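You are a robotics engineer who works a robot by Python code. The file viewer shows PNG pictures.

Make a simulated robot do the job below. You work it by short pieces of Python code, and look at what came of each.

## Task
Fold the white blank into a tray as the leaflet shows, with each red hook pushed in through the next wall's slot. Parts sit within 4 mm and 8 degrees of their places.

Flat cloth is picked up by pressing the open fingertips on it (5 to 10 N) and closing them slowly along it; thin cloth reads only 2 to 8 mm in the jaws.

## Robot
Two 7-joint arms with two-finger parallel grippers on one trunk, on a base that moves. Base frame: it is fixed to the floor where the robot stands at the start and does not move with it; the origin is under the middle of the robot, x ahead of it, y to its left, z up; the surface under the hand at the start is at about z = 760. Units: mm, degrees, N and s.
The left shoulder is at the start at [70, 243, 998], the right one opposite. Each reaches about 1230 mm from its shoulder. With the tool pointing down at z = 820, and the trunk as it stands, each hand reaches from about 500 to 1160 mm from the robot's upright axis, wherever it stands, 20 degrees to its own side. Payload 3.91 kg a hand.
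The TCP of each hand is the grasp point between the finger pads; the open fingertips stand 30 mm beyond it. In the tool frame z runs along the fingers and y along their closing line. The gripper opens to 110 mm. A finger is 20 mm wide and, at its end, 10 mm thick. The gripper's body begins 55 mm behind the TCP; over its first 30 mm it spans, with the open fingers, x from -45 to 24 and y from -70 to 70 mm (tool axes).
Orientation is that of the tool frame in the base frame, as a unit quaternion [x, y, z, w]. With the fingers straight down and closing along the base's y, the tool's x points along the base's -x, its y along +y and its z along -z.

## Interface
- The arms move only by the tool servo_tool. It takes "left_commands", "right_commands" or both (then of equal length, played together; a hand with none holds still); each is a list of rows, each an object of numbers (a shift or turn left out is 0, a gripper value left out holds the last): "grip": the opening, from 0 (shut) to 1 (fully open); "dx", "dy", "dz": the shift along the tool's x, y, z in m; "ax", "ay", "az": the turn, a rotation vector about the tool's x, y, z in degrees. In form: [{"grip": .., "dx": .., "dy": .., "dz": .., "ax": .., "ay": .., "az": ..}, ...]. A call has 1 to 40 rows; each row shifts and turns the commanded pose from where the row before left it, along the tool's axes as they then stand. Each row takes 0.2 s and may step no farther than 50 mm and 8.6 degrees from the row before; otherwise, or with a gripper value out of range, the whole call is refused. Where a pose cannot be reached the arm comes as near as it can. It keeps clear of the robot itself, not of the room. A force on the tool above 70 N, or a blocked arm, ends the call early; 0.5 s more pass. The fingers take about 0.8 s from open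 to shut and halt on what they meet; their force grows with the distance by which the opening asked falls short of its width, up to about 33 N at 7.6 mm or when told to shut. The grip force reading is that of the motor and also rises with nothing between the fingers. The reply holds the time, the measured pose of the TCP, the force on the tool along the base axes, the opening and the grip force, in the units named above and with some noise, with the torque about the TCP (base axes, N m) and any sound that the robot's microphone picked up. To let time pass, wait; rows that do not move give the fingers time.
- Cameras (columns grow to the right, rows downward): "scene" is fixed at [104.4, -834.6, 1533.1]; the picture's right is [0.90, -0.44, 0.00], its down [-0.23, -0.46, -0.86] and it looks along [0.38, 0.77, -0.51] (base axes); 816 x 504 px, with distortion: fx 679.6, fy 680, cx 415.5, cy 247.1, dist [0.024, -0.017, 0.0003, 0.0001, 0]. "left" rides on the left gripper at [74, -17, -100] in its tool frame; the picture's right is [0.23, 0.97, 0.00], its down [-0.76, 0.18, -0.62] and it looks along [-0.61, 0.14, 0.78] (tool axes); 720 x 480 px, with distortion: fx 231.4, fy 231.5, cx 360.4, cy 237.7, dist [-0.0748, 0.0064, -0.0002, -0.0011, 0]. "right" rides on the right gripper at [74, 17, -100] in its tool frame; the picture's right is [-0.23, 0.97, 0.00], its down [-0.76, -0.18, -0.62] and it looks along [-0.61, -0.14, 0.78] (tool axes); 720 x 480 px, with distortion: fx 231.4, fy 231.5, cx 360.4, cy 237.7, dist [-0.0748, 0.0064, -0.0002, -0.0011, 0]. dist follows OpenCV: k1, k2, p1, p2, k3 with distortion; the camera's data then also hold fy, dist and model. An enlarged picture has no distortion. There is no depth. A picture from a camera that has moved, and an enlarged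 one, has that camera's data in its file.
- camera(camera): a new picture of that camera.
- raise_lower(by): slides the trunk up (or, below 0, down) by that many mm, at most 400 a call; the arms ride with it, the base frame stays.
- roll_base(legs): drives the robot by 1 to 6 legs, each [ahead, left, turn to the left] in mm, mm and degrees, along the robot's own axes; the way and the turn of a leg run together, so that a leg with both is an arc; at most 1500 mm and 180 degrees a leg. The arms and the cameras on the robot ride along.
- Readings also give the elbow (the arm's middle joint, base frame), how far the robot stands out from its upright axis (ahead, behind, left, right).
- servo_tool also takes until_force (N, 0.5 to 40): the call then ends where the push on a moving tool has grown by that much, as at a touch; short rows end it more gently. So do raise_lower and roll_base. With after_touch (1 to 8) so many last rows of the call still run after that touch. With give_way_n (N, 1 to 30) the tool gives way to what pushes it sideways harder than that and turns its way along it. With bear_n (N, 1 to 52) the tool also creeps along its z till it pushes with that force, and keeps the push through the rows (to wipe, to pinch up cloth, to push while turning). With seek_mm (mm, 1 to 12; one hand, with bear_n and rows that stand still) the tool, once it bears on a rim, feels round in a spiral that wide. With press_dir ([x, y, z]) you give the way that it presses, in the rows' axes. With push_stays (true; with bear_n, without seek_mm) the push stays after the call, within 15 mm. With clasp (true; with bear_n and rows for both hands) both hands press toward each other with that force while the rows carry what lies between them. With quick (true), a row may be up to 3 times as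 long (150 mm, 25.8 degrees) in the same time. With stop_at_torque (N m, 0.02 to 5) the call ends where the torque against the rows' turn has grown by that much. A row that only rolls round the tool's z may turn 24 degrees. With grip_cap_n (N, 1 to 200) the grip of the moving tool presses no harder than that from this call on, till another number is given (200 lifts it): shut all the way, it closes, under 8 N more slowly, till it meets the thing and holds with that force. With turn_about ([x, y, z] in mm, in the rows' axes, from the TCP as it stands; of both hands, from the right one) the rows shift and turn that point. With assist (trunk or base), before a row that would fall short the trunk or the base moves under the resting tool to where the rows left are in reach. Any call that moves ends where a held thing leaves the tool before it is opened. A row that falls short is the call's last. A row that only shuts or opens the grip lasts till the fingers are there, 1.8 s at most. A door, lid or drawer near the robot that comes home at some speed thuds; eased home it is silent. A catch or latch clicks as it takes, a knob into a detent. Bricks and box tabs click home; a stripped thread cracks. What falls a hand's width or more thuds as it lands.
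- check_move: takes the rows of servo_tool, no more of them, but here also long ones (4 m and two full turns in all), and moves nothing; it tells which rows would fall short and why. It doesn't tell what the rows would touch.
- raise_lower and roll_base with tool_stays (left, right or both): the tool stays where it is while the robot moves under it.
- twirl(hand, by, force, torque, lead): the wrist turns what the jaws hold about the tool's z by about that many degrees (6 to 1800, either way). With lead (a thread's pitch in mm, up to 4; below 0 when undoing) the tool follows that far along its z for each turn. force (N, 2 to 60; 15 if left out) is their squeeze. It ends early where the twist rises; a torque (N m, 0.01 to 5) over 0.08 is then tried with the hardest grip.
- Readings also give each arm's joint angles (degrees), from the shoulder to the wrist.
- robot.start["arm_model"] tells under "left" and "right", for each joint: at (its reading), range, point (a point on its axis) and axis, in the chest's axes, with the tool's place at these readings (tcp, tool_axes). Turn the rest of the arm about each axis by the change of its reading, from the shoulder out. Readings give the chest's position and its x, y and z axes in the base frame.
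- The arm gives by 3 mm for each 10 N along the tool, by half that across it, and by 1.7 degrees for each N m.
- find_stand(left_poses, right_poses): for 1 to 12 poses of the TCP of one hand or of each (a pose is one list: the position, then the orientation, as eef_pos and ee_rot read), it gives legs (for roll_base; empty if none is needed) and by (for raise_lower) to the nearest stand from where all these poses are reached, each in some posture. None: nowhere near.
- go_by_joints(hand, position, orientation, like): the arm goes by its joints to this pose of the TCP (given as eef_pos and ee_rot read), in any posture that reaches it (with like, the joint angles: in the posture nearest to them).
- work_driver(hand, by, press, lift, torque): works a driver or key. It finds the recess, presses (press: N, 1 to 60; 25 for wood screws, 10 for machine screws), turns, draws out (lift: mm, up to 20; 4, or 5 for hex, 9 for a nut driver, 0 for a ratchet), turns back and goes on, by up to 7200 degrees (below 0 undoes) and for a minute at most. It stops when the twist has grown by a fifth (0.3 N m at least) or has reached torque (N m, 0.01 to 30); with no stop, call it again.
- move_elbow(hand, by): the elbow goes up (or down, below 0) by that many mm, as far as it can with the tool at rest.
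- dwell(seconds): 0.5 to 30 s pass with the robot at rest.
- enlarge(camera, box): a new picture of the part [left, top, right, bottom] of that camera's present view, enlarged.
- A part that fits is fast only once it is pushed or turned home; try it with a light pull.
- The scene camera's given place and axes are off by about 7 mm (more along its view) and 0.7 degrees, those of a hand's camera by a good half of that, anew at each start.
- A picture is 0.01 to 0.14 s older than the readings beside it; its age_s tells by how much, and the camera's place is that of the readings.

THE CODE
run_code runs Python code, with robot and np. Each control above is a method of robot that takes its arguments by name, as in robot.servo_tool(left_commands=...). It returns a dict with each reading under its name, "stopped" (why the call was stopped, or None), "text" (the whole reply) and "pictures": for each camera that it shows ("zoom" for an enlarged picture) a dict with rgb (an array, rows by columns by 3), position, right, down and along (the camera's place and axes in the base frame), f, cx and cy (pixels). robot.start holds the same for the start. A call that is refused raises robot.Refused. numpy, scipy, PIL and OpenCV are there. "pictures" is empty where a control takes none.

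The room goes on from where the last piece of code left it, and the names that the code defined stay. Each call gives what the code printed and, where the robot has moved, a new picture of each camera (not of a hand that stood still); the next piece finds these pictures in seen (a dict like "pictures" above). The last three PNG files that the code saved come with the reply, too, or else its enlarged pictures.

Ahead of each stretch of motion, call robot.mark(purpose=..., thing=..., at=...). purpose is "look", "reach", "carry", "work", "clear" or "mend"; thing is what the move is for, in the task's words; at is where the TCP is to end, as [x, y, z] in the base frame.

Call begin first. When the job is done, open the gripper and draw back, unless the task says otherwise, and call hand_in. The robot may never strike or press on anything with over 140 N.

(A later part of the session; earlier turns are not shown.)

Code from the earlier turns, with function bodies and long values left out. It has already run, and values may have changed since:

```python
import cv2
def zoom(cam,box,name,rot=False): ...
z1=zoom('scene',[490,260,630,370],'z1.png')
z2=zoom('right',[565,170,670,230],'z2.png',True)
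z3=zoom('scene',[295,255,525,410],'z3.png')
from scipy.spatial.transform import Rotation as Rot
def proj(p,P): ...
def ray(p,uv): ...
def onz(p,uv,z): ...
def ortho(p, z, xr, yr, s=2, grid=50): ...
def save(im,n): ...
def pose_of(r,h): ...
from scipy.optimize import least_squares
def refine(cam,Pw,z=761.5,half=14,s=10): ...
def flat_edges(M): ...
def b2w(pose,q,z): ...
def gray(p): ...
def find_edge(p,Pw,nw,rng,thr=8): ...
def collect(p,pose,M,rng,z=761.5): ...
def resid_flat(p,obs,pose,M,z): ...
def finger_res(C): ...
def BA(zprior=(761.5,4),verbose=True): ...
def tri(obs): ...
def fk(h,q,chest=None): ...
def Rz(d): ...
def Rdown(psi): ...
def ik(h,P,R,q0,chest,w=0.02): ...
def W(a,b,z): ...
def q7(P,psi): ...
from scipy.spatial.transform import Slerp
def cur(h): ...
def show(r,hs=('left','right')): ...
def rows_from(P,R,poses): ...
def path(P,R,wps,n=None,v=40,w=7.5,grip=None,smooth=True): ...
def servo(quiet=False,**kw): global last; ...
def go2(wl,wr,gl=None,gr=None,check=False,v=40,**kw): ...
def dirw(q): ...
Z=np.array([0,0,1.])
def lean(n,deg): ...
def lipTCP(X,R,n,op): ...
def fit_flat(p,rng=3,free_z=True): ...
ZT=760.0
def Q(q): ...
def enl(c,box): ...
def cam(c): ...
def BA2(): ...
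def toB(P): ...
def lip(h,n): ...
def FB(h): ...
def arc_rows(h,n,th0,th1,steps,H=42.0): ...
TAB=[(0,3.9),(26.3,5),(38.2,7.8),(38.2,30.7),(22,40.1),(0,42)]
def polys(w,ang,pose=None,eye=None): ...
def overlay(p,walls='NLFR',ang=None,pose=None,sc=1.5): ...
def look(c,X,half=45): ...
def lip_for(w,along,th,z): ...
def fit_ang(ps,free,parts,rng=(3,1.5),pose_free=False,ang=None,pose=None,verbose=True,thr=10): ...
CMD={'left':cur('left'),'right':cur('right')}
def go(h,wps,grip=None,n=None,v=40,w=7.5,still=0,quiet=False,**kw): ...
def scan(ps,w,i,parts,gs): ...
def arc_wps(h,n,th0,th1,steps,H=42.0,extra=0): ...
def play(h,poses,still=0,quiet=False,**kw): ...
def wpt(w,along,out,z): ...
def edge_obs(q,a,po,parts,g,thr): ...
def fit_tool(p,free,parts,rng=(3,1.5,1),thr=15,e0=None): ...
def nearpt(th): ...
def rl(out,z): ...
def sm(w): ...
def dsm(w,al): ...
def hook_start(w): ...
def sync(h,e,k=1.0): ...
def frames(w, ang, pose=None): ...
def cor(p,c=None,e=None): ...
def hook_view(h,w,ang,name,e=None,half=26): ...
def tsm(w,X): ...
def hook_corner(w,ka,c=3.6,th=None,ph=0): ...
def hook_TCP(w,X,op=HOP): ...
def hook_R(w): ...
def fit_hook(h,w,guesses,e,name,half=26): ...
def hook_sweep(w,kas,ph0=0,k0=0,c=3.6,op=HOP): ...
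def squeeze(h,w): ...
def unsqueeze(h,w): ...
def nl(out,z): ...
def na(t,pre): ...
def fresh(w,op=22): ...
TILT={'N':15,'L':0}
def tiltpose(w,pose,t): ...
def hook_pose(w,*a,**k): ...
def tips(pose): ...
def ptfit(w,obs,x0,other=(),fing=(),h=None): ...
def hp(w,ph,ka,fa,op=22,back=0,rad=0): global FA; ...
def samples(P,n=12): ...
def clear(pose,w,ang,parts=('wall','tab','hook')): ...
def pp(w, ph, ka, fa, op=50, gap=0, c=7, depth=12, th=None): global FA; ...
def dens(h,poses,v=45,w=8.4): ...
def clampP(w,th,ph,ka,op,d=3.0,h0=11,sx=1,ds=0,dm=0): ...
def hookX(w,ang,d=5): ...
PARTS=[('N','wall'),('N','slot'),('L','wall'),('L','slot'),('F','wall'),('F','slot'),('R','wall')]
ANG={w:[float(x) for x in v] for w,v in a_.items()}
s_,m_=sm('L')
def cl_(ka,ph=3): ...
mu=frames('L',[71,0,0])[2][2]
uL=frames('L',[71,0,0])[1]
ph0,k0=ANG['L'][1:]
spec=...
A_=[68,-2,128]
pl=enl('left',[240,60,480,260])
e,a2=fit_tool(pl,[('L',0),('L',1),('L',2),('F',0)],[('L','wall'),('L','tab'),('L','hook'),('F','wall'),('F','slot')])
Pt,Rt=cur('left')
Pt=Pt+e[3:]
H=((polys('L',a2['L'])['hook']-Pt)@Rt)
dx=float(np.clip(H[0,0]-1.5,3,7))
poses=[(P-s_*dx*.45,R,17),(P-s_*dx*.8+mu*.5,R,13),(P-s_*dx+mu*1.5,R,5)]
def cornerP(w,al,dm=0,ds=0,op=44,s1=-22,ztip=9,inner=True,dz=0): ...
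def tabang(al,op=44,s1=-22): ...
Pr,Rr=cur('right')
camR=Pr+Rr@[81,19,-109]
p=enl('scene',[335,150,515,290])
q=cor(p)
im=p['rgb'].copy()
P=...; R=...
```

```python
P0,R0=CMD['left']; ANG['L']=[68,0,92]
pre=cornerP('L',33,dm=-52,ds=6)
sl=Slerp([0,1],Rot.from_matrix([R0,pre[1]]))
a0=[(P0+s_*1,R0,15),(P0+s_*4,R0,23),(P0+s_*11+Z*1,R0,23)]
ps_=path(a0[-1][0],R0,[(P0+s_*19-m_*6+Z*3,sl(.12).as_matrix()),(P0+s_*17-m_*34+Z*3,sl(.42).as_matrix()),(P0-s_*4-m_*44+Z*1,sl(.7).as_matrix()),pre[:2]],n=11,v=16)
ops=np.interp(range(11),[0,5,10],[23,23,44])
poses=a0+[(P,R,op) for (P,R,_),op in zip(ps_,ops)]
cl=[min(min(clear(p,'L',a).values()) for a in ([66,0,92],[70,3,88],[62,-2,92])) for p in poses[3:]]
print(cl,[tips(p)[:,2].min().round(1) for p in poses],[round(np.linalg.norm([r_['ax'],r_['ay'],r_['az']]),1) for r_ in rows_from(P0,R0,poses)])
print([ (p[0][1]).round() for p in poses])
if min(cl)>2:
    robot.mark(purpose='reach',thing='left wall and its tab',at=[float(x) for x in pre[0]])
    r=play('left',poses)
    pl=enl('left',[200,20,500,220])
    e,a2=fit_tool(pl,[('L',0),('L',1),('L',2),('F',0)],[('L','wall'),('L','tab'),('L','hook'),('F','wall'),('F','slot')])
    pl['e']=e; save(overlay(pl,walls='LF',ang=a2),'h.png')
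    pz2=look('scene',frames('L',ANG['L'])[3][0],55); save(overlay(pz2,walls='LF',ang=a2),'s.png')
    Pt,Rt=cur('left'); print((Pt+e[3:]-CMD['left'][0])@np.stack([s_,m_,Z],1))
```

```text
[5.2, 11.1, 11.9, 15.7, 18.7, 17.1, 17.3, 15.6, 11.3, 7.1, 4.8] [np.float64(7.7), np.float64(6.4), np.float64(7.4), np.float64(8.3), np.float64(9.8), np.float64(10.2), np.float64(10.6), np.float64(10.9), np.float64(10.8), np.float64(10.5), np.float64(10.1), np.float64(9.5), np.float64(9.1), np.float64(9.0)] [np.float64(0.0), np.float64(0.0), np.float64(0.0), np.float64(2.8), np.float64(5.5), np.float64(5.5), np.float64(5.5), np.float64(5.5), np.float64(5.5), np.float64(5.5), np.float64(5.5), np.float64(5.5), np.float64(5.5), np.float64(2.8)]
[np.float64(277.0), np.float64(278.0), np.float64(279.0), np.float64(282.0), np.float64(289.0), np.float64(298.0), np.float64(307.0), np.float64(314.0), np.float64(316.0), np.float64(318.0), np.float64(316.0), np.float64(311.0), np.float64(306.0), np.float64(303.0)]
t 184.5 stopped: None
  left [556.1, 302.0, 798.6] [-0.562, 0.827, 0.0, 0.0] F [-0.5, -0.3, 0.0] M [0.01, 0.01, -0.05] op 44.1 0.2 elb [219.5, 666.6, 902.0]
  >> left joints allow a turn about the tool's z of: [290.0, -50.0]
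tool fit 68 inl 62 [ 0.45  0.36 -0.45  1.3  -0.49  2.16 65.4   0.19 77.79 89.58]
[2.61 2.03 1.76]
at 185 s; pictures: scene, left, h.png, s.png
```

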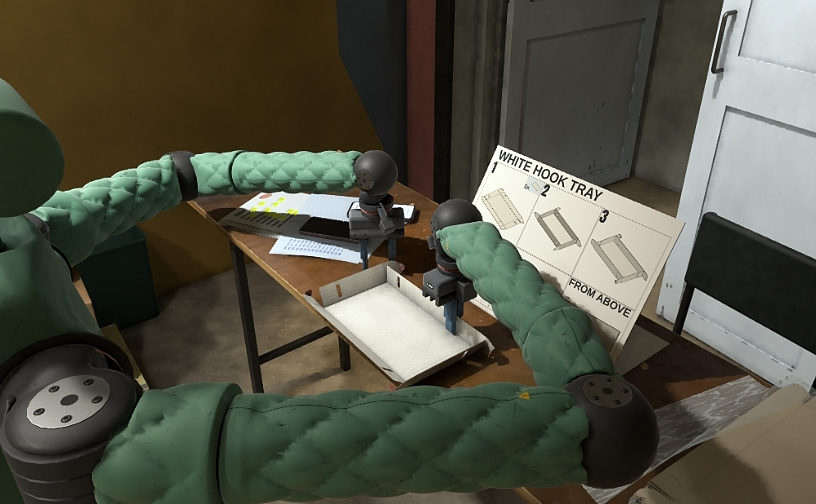

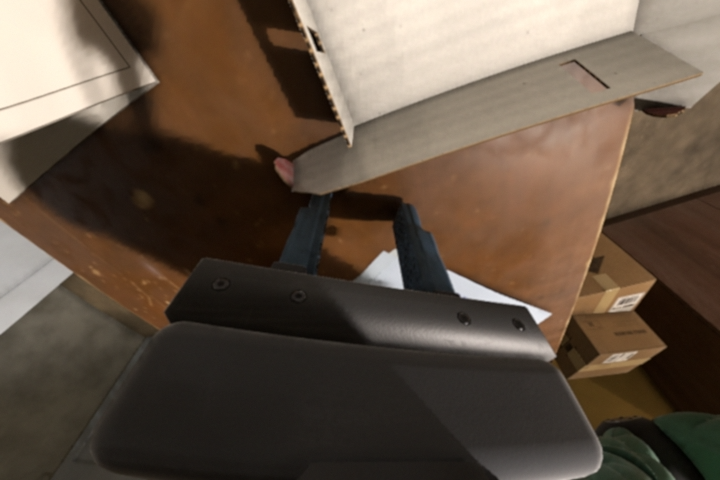

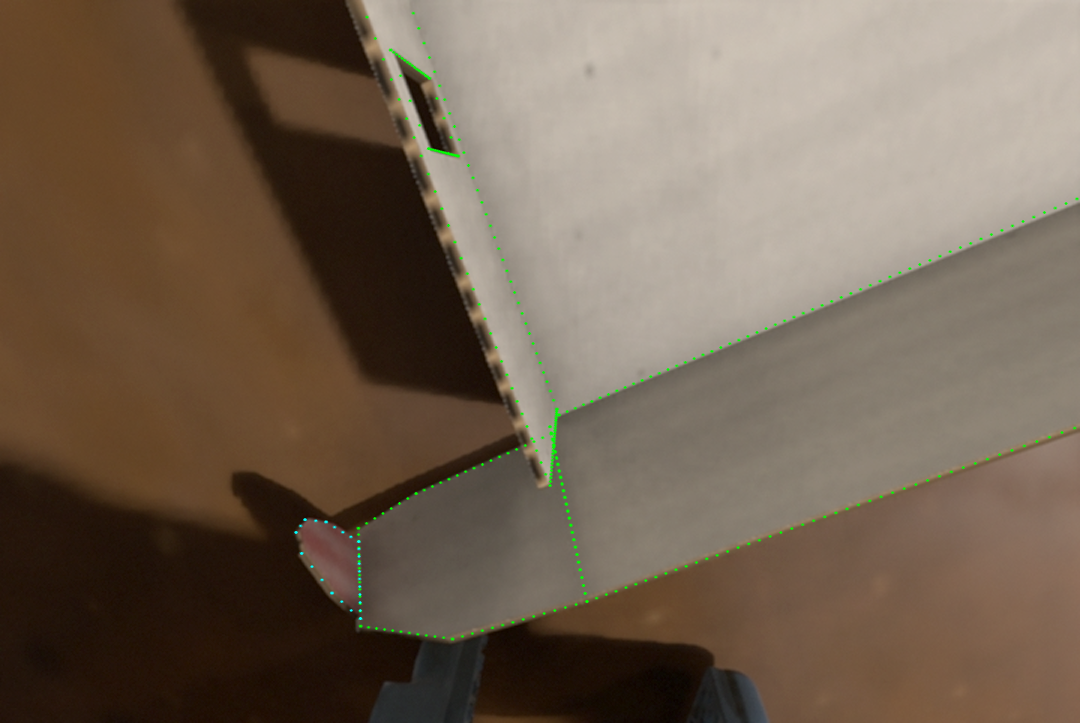

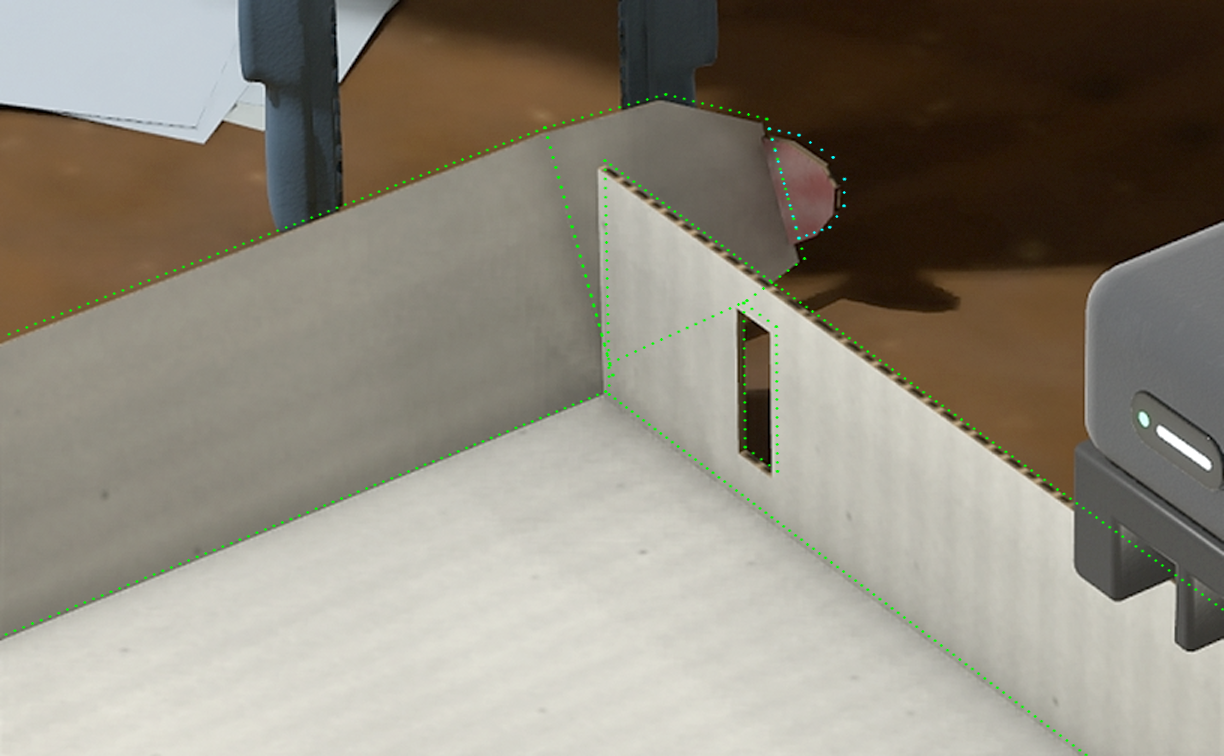

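```python
ps=enl('scene',[275,250,515,415])
a_,po=fit_ang([ps,pz2],[('N',0),('L',0),('R',0),('F',0)],PARTS,pose_free=True,rng=(3,1.5,1))
Xh=hookX('L',[67,0,85],4)
z1=look('scene',Xh,14); z2=look('left',Xh,14); z3=look('right',Xh,14); z2['e']=e
A1={**a_,'L':[a_['L'][0],0,85]}; A2={**a2,'L':[a2['L'][0],0,85]}
save(overlay(z1,walls='L',ang=A1,pose=po),'z1.png'); save(overlay(z2,walls='L',ang=A2),'z2.png'); save(overlay(z3,walls='L',ang=A1,pose=po),'z3.png')
```

```text
fit 186 inl 182 {'N0': 40.6, 'L0': 68.2, 'R0': 65.4, 'F0': 90.8} [508.72  99.46  11.96]
Traceback (most recent call last):
  File "code105", line 4, in <module>
    z1=look('scene',Xh,14); z2=look('left',Xh,14); z3=look('right',Xh,14); z2['e']=e
                                                      ~~~~^^^^^^^^^^^^^^^
  File "code21", line 34, in look
    return enl(c,[uv[0]-1.5*hw,uv[1]-hw,uv[0]+1.5*hw,uv[1]+hw])
  File "code18", line 27, in enl
    p=_enl(c,box)
  File "code7", line 7, in enl
    r=robot.enlarge(camera=cam,box=b); p=dict(r['pictures']['zoom']); p['cam']=cam
Refused: 33717562909 is not a number from 0 to 720
at 185 s; pictures: 456_zoom.png, 458_zoom.png, 460_zoom.png
```

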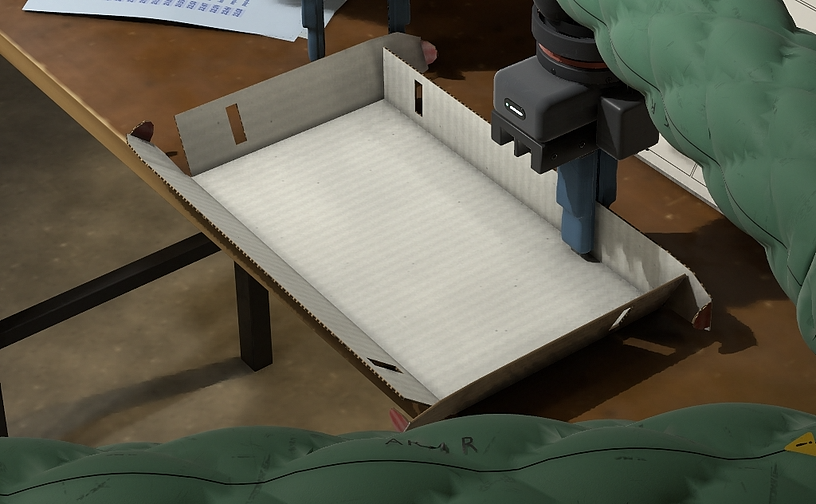

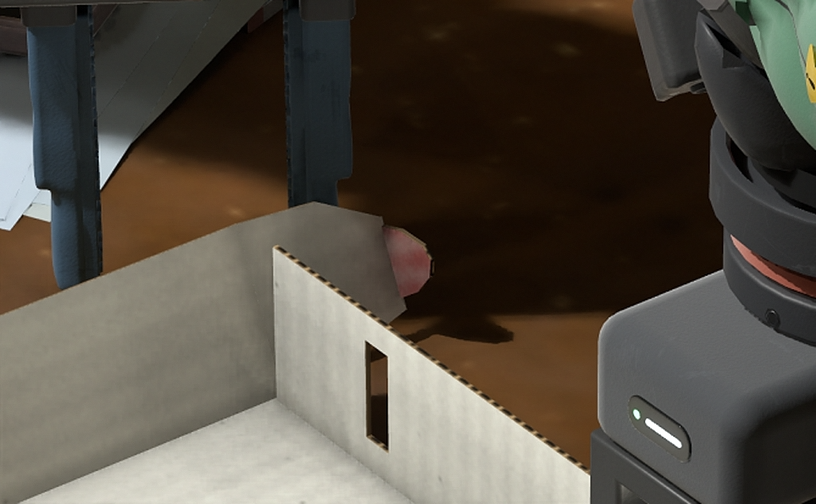

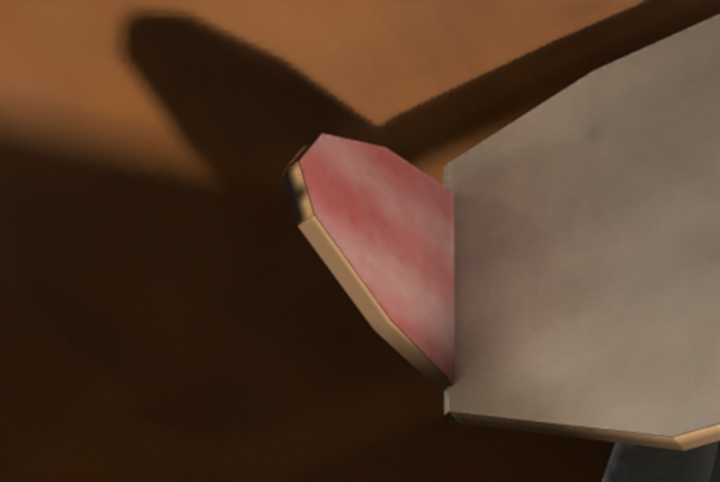

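```python
bp=np.array(po); yaw=bp[2]
e,a2=fit_tool(pl,[('L',0),('L',1),('L',2),('F',0)],[('L','wall'),('L','tab'),('L','hook'),('F','wall'),('F','slot')]); z2['e']=e
q=cor(z2)
hk=[(454,192),(387,147),(323,133),(299,162),(314,215),(391,319),(454,381)]; tb={2:(445,163),3:(446,412),4:(676,437),1:(595,70)}
q1=cor(z1); hk1={0:(401,298),1:(417,291),2:(428,280),3:(431,264),4:(425,247),5:(407,232),6:(384,225)}; tb1={2:(406,311),3:(382,216),4:(314,202)}
def F(x):
    Lh,u,fw,ft,fh=frames('L',[x[0],x[1],x[2]]); O2,d,m2=ft; _,d3,m3=fh; O3=O2+d*38.2
    out=[]; sh=[(0,-9),(x[6],-7.5),(x[7],-4),(x[8],0),(x[7],4),(x[6],7.5),(0,9)]
    for qq,H_,T_,o in ((q,dict(enumerate(hk)),tb,x[3:6]),(q1,hk1,tb1,x[9:12])):
        for k,uv in H_.items():
            a,h=sh[k]; X=O3+d3*max(a,.8*np.tan(np.radians(x[2]/2)))+u*(20.2+h)+m3*.8+o; dd=ray(qq,np.array([uv],float))[0]; v=X-qq['position']; out+=list(v-dd*(v@dd))
        for k,uv in T_.items():
            a,h=TAB[k]; X=O2+d*a+u*h+m2*.8+o; dd=ray(qq,np.array([uv],float))[0]; v=X-qq['position']; out+=list(v-dd*(v@dd))
    return np.r_[out,x[3:6]*.1,x[9:12]*.1,(x[1]-0.3)*.5]
s=least_squares(F,[67,0,80,0,0,0,7,12,13.6,0,0,0]); print(s.x.round(2),abs(s.fun).max())
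```

```text
tool fit 68 inl 62 [ 0.45  0.34 -0.2   0.05 -0.65  2.05 65.44  0.21 78.07 89.61]
[67.87  0.37 79.04 -0.28  0.56  0.91  6.95 12.42 13.84 -0.62 -1.24 -0.05] 0.8692027347794351
at 185 s; pictures: none, as the robot has not moved
```

```python
sync('left',e,0.7); TILT['L']=0; ANG['L']=[67.,0.3,79.]; s_,m_=sm('L')
P0,R0=CMD['left']
spec=[(79,0,4.2,21,180,4),(85,1,4.5,21,180,0),(103,0,5,21,178,0),(120,-1,5.5,21,176,0),(135,-2,5.5,21,175,0)]
sw=[hook_pose('L',*s) for s in spec]; sw=[(P-Z*1,R,op) for P,R,op in sw]; pre=sw[0]
sl=Slerp([0,1],Rot.from_matrix([R0,pre[1]]))
ps_=path(P0,R0,[(pre[0]-s_*14-m_*39,sl(.4).as_matrix()),(pre[0]+s_*7-m_*26,sl(.7).as_matrix()),(pre[0]+s_*6-m_*4,sl(.95).as_matrix()),pre[:2]],n=10,v=14)
ops=np.interp(range(10),[0,3],[36,21])
poses=[(P,R,op) for (P,R,_),op in zip(ps_,ops)]
cl=[min(clear(p,'L',ANG['L']).values()) for p in poses]
print(cl,[tips(p)[:,2].min().round(1) for p in poses+sw],[round(np.linalg.norm([r_['ax'],r_['ay'],r_['az']]),1) for r_ in rows_from(P0,R0,poses+sw)])
if min(cl)>2:
    robot.mark(purpose='mend',thing='red hook of the left wall',at=[float(x) for x in sw[-1][0]])
    r=play('left',dens('left',poses+sw))
    pl=enl('left',[240,60,480,260]); ANG['L']=[59,0,120]
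    e,a2=fit_tool(pl,[('L',0),('L',1),('L',2),('F',0)],[('L','wall'),('L','tab'),('L','hook'),('F','wall'),('F','slot')])
    Pt,Rt=cur('left'); Pt=Pt+e[3:]; H=((polys('L',a2['L'])['hook']-Pt)@Rt); print(H.round(1))
    pz=hook_view('left','L',a2['L'],'h.png',e=e,half=30)
```

```text
[9.1, 10.9, 13.5, 17.0, 15.9, 17.6, 18.3, 14.0, 9.3, 3.4] [np.float64(10.8), np.float64(11.9), np.float64(13.1), np.float64(14.3), np.float64(14.4), np.float64(14.4), np.float64(14.4), np.float64(14.4), np.float64(14.4), np.float64(14.4), np.float64(14.4), np.float64(14.8), np.float64(14.6), np.float64(14.0), np.float64(13.1)] [np.float64(3.2), np.float64(6.4), np.float64(6.4), np.float64(6.4), np.float64(6.4), np.float64(6.4), np.float64(6.4), np.float64(6.4), np.float64(6.2), np.float64(2.4), np.float64(0.0), np.float64(0.0), np.float64(2.0), np.float64(2.0), np.float64(1.0)]
t 187.9 stopped: None
  left [593.7, 275.0, 800.9] [-0.147, 0.989, 0.0, -0.002] F [0.2, -0.3, 0.6] M [-0.03, -0.01, 0.0] op 20.3 0.1 elb [254.1, 638.1, 908.2]
  >> left joints allow a turn about the tool's z of: [240.0, -100.0]
tool fit 57 inl 56 [  0.1    0.89   0.12   1.21   0.39   1.13  56.7   -1.68 149.23  89.47]
[[ 5.  -7.7 31.3]
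 [11.5 -9.6 27.9]
 [15.3 -9.5 23.8]
 [16.6 -7.8 19.8]
 [15.4 -5.3 17.1]
 [ 9.7 -0.9 15.6]
 [ 4.2  2.1 16.4]]
at 188 s; pictures: scene, left, h.png
```

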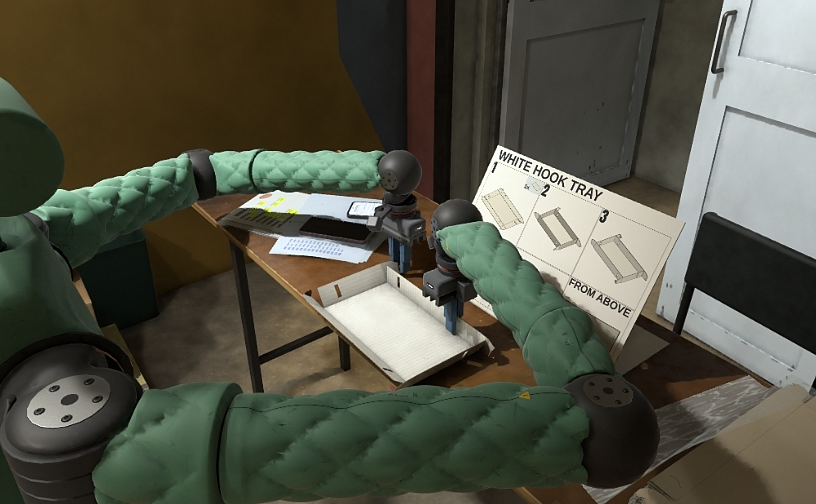

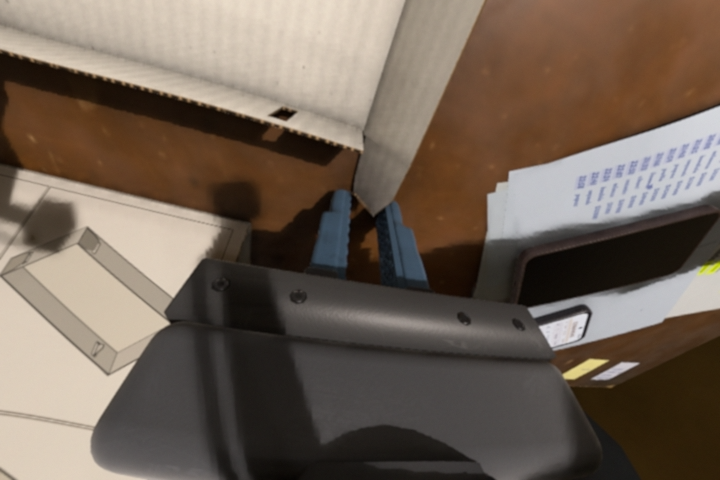

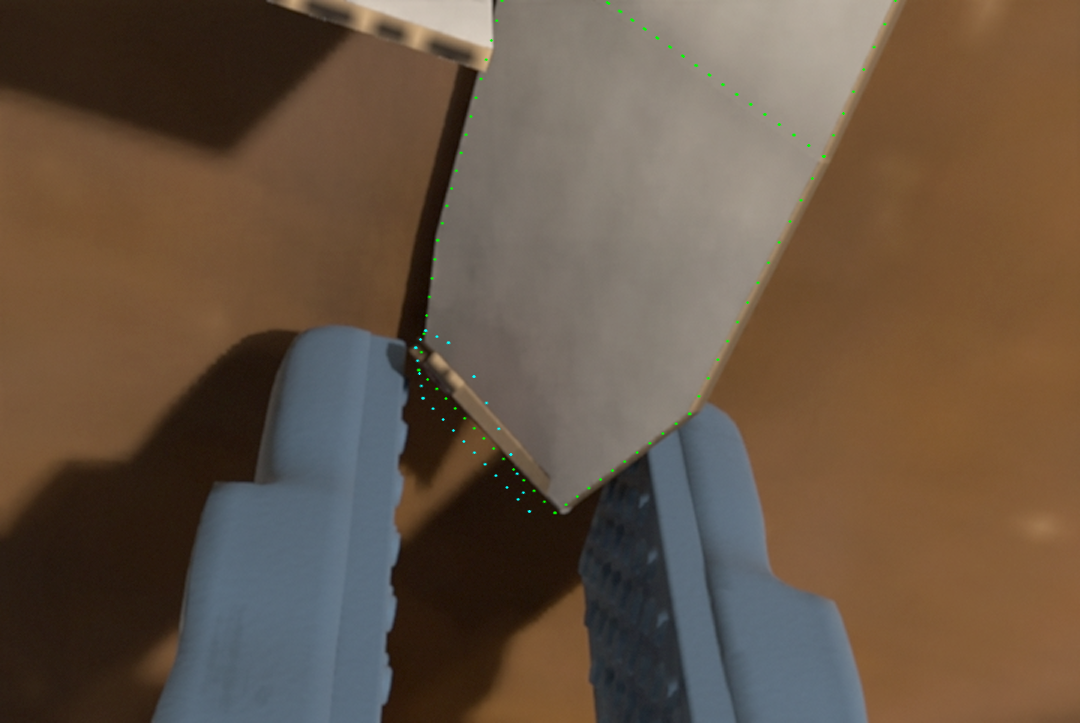

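```python
P,R=CMD['left']
poses=[(P-s_*3+m_*1-Z*1,R,21),(P-s_*6+m_*1.5-Z*1.5,R,15),(P-s_*7+m_*3-Z*1,R,9),(P-s_*7+m_*5.5+Z*.5,R,4)]
robot.mark(purpose='mend',thing='red hook of the left wall',at=[float(x) for x in poses[-1][0]])
r=play('left',poses,still=2)
pz=hook_view('left','L',[78,0,175],'h.png',e=e,half=24)
```

```text
t 189.5 stopped: stopped in row 6 (left hand): the held thing left the tool; the commanded pose is now the measured one
  left [589.4, 268.5, 802.4] [-0.149, 0.989, -0.003, -0.001] F [0.85, -0.86, 0.39] M [-0.04, -0.06, 0.06] op 4.6 1.8 elb [257.9, 638.6, 911.3]
  >> left joints allow a turn about the tool's z of: [240.0, -100.0]
  >> stopped in row 6 (left hand): the held thing left the tool; the commanded pose is now the measured one
at 190 s; pictures: scene, left, h.png
```

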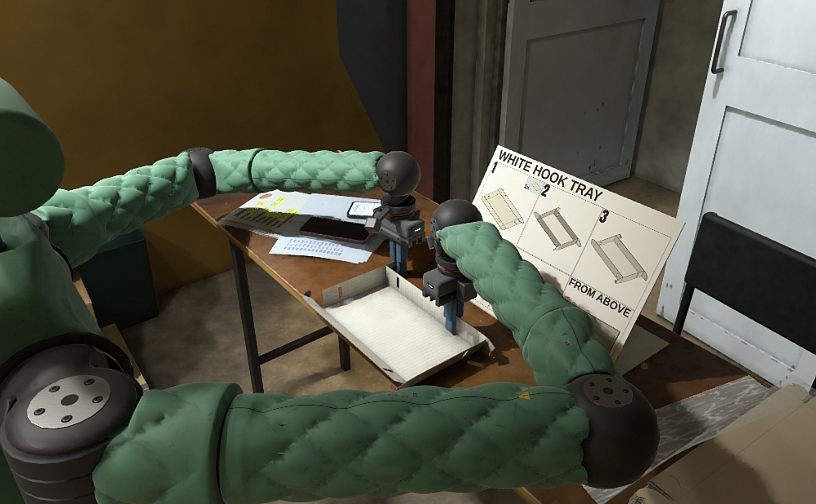

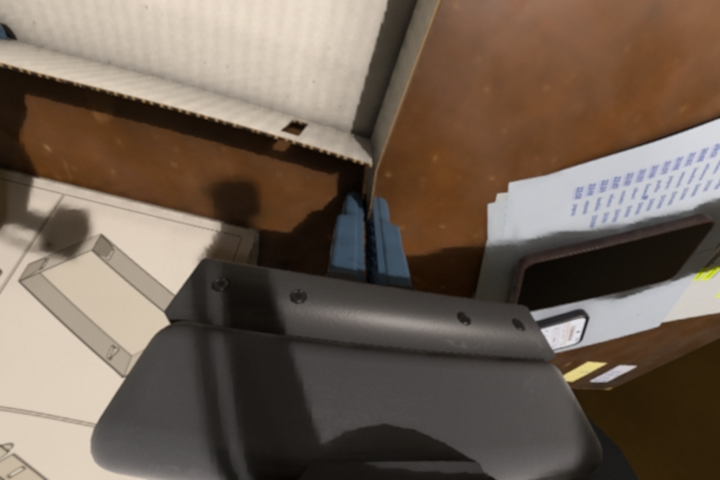

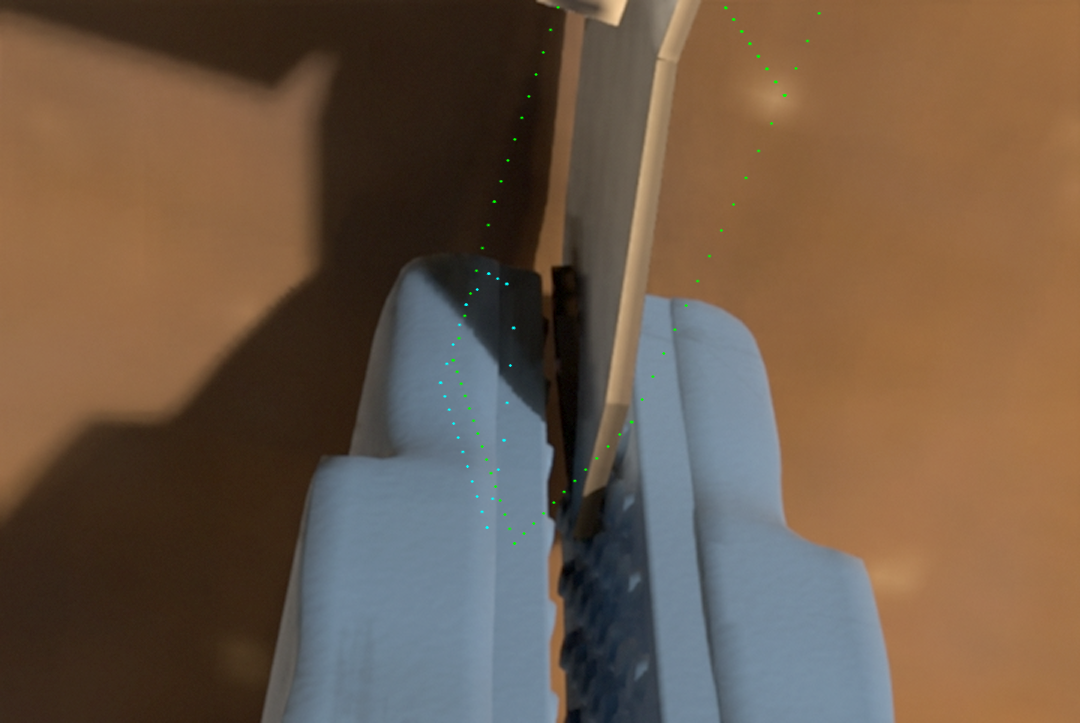

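```python
P0,R0=CMD['left']
poses=[(P0+s_*1-m_*2,R0,15),(P0+s_*5-m_*3,R0,23),(P0+s_*13-m_*2,R0,23),(P0+s_*23-m_*3,R0,23),(P0+s_*25-m_*12,R0,23)]
robot.mark(purpose='clear',thing='red hook of the left wall',at=[float(x) for x in poses[-1][0]])
r=play('left',poses)
ANG['L']=[68,1,93]
ps=enl('scene',[275,250,515,415]); pz2=look('scene',frames('L',ANG['L'])[3][0],55)
a_,po=fit_ang([ps,pz2],[('N',0),('L',0),('R',0),('F',0)],PARTS,pose_free=True,rng=(3,1.5,1)); bp=np.array(po); yaw=bp[2]
pl=enl('left',[240,40,480,240])
e,a2=fit_tool(pl,[('L',0),('L',1),('L',2),('F',0)],[('L','wall'),('L','tab'),('L','hook'),('F','wall'),('F','slot')])
pz=hook_view('left','L',a2['L'],'h.png',e=e,half=26)
Pt,Rt=cur('left'); print((Pt+e[3:]-CMD['left'][0])@np.stack([s_,m_,Z],1))
```

```text
t 190.9 stopped: None
  left [612.2, 286.0, 804.4] [-0.148, 0.989, -0.003, -0.002] F [-0.3, -0.6, 1.0] M [-0.02, 0.01, 0.03] op 22.7 0.0 elb [258.3, 635.8, 911.5]
  >> left joints allow a turn about the tool's z of: [240.0, -110.0]
fit 188 inl 182 {'N0': 40.5, 'L0': 63.7, 'R0': 65.6, 'F0': 90.6} [507.66  98.3   12.38]
tool fit 45 inl 42 [-0.22  0.02  0.1  -0.79 -0.92  0.52 73.44 -4.84 89.79 89.76]
[-0.03  0.34  2.52]
at 191 s; pictures: scene, left, h.png
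```

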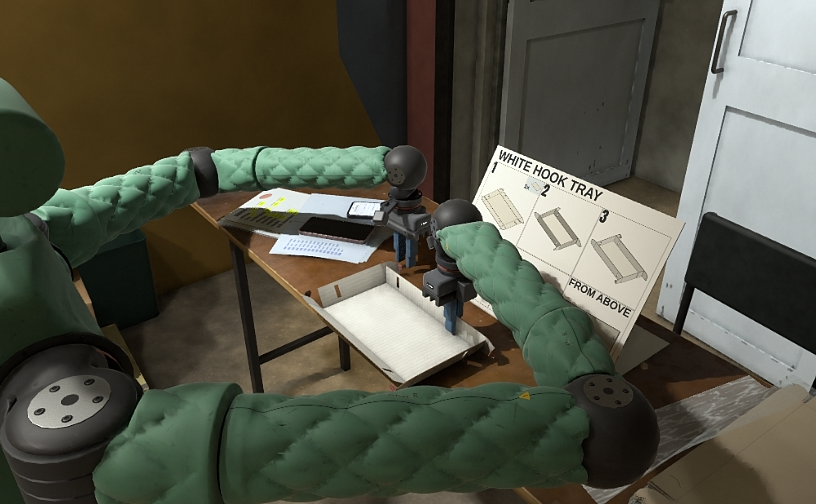

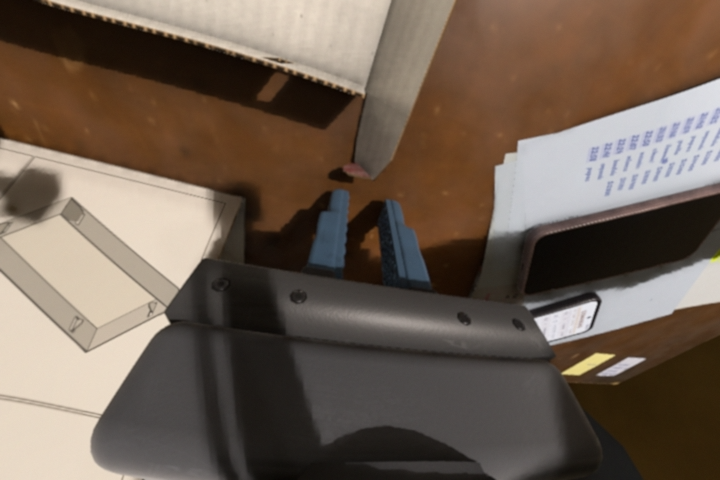

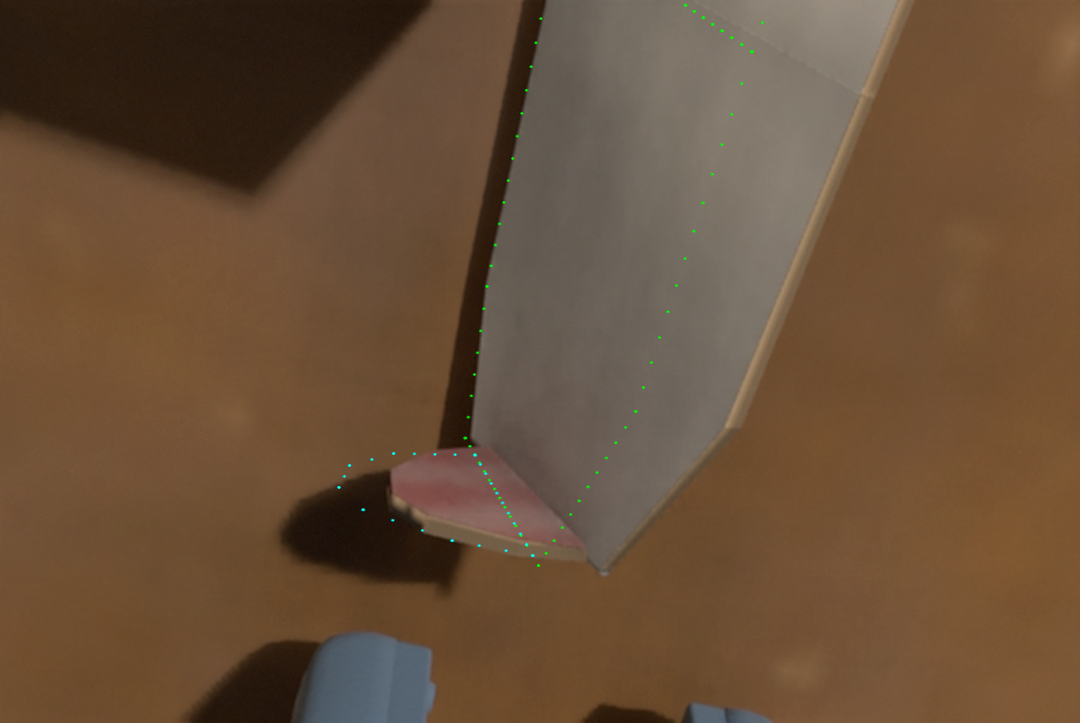

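```python
ANG['L']=[61,-3,92]
e,a2=fit_tool(pl,[('L',0),('L',1),('L',2),('F',0)],[('L','wall'),('L','tab'),('L','hook'),('F','wall'),('F','slot')])
pz=hook_view('left','L',a2['L'],'h.png',e=e,half=26)
```

```text
tool fit 62 inl 55 [ 0.87 -0.18 -0.16 -0.79 -1.37  0.28 61.96 -3.7  92.78 90.32]
at 191 s; pictures: h.png
```

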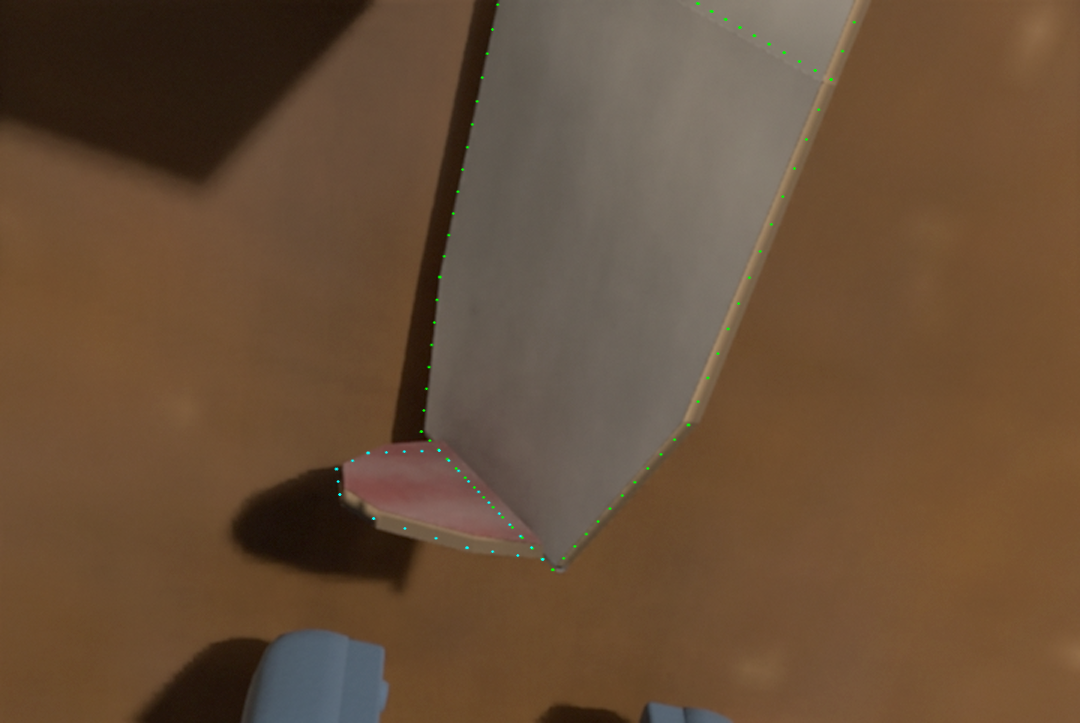

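```python
ANG['L']=[62.5,-3.7,93.]; sync('left',e,0.7); s_,m_=sm('L')
P0,R0=CMD['left']
pre=cornerP('L',30,dm=-54,ds=7)
sl=Slerp([0,1],Rot.from_matrix([R0,pre[1]]))
ps_=path(P0,R0,[(P0-s_*3-m_*32,sl(.35).as_matrix()),(P0-s_*27-m_*41,sl(.7).as_matrix()),pre[:2]],n=8,v=16)
ops=np.interp(range(8),[0,3,7],[23,25,44])
poses=[(P,R,op) for (P,R,_),op in zip(ps_,ops)]
cl=[min(clear(p,'L',ANG['L']).values()) for p in poses]
push=[cornerP('L',al,dm=dm,ds=ds) for al,dm,ds in ((31,-46,5),(32,-37,4),(33,-28,3),(33,-20,2),(33,-13,1),(33,-7,0),(33,-3,0))]
print(cl,[round(np.linalg.norm([r_['ax'],r_['ay'],r_['az']]),1) for r_ in rows_from(P0,R0,poses)],max(p[0][1] for p in poses))
def cview(h,w,B,guess,box=[240,90,480,290],extra=()):
    global e,a2,pl
    ANG[w]=list(guess); pl=enl(h,box)
    e,a2=fit_tool(pl,[(w,0),(w,1),(w,2),(B,0)],[(w,'wall'),(w,'tab'),(w,'hook'),(B,'wall'),(B,'slot')])
    pl['e']=e; save(overlay(pl,walls=w+B,ang=a2),'h.png')
    pz2=look('scene',frames(w,[90,90,90])[4][0]+Z*20,45); save(overlay(pz2,walls=w+B,ang=a2),'s.png')
    Pt,Rt=cur(h); s,m=sm(w); print('true-CMD (s,m,z)',((Pt+e[3:]-CMD[h][0])@np.stack([s,m,Z],1)).round(1))
if min(cl)>1.5:
    robot.mark(purpose='work',thing='tab of the left wall',at=[float(x) for x in push[-1][0]])
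    r=play('left',dens('left',poses+push),still=2)
    cview('left','L','F',[86,57,93])
```

```text
[15.1, 18.0, 23.9, 20.8, 19.6, 16.1, 11.5, 9.2] [np.float64(3.9), np.float64(7.9), np.float64(7.9), np.float64(7.9), np.float64(7.9), np.float64(7.9), np.float64(7.9), np.float64(3.9)] 318.5298624341271
t 194.3 stopped: None
  left [554.2, 253.3, 797.9] [-0.57, 0.822, 0.001, 0.0] F [0.14, 0.87, -0.25] M [0.02, 0.0, -0.06] op 43.4 0.1 elb [250.1, 641.9, 894.8]
  >> left joints allow a turn about the tool's z of: [290.0, -50.0]
tool fit 46 inl 43 [ 0.27 -0.15  0.05  0.04 -2.47  5.87 88.06 56.74 98.26 89.49]
true-CMD (s,m,z) [-1.4  1.7  4.8]
at 194 s; pictures: scene, left, h.png, s.png
```

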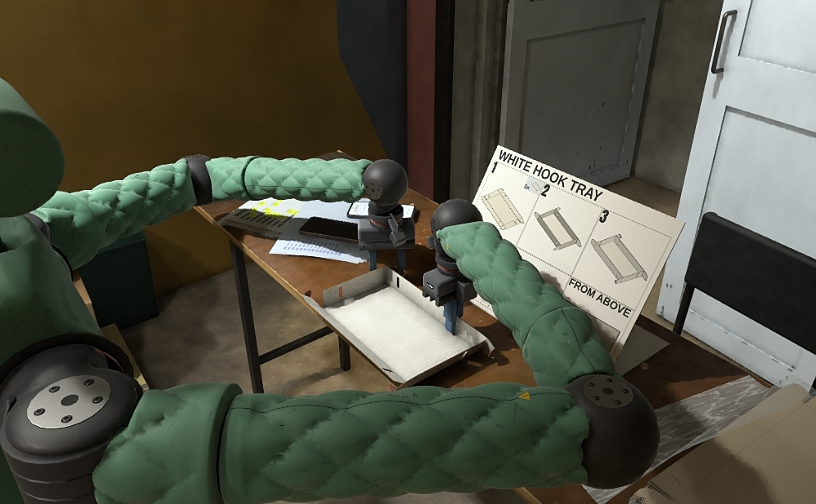

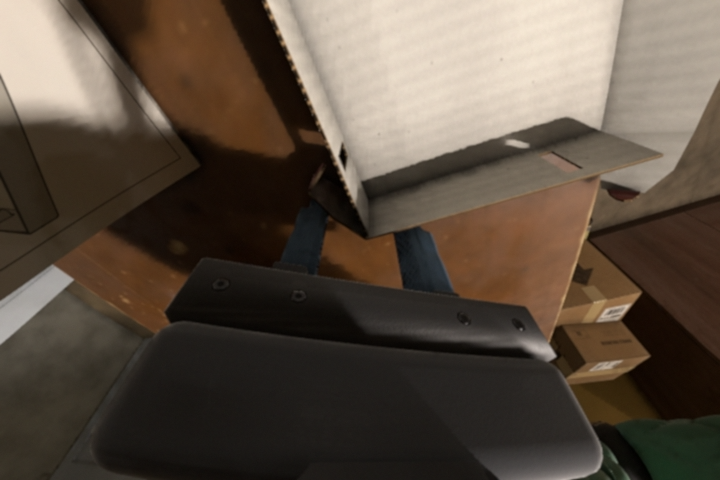

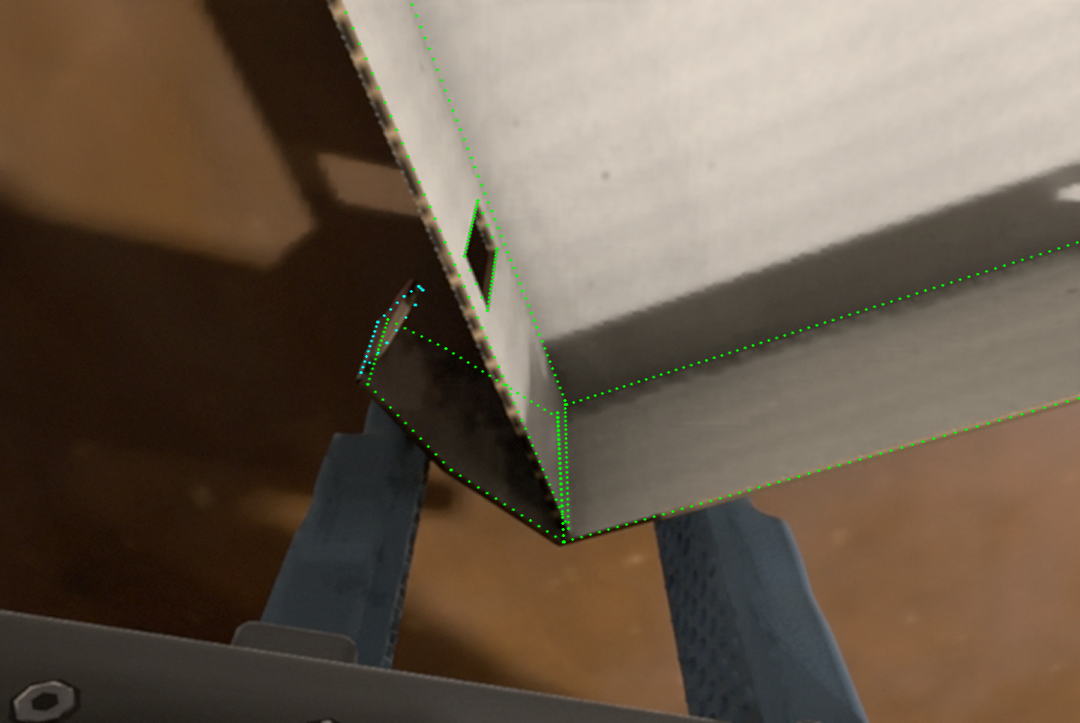

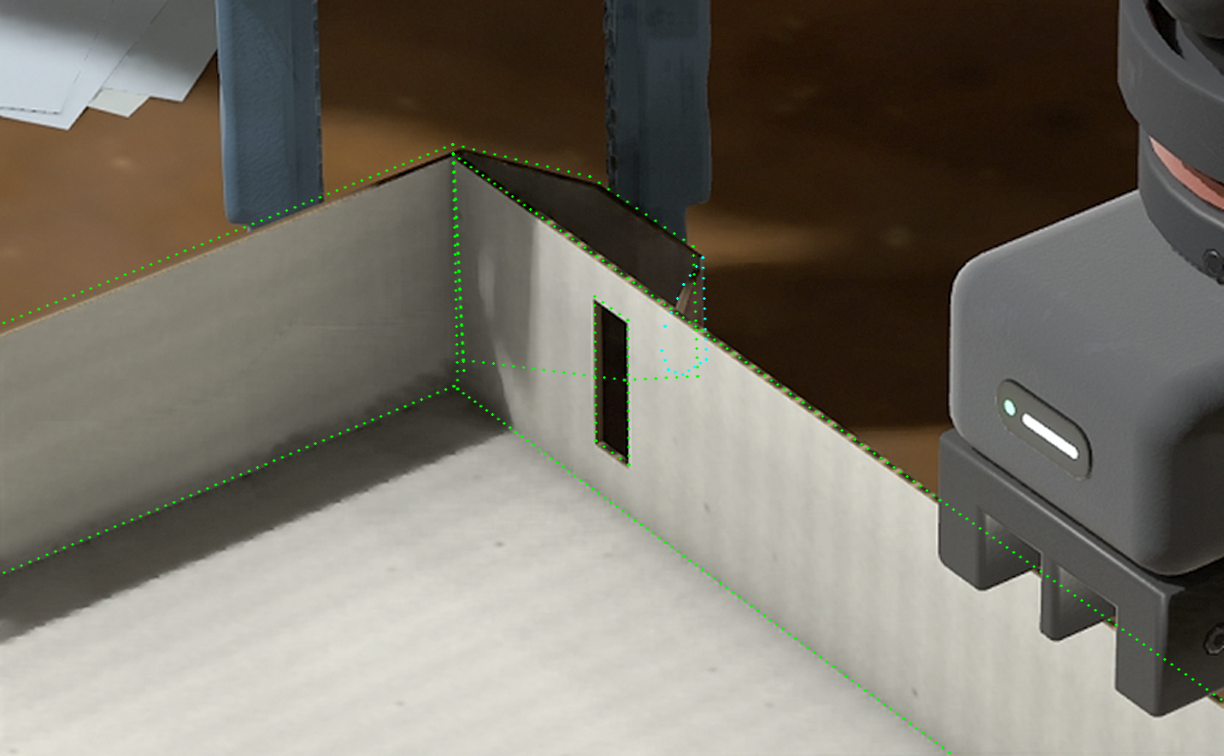

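```python
poses=[cornerP('L',al,dm=dm,ds=0.5) for al,dm in ((35,-1.8),(39,-1.4),(43,-1.4),(46,-1.4))]
robot.mark(purpose='work',thing='tab of the left wall',at=[float(x) for x in poses[-1][0]])
r=play('left',poses,still=2)
cview('left','L','F',[90,76,93])
```

```text
t 195.8 stopped: None
  left [555.5, 247.9, 797.4] [-0.471, 0.882, 0.001, -0.003] F [0.38, 0.08, 0.17] M [0.0, 0.0, -0.02] op 43.4 0.0 elb [252.9, 636.7, 897.1]
  >> left joints allow a turn about the tool's z of: [280.0, -60.0]
tool fit 50 inl 47 [ 0.3  -0.17  0.25 -0.57 -2.71  2.34 87.88 76.14 72.92 89.76]
true-CMD (s,m,z) [-1.   0.5  0.7]
at 196 s; pictures: scene, left, h.png, s.png
```

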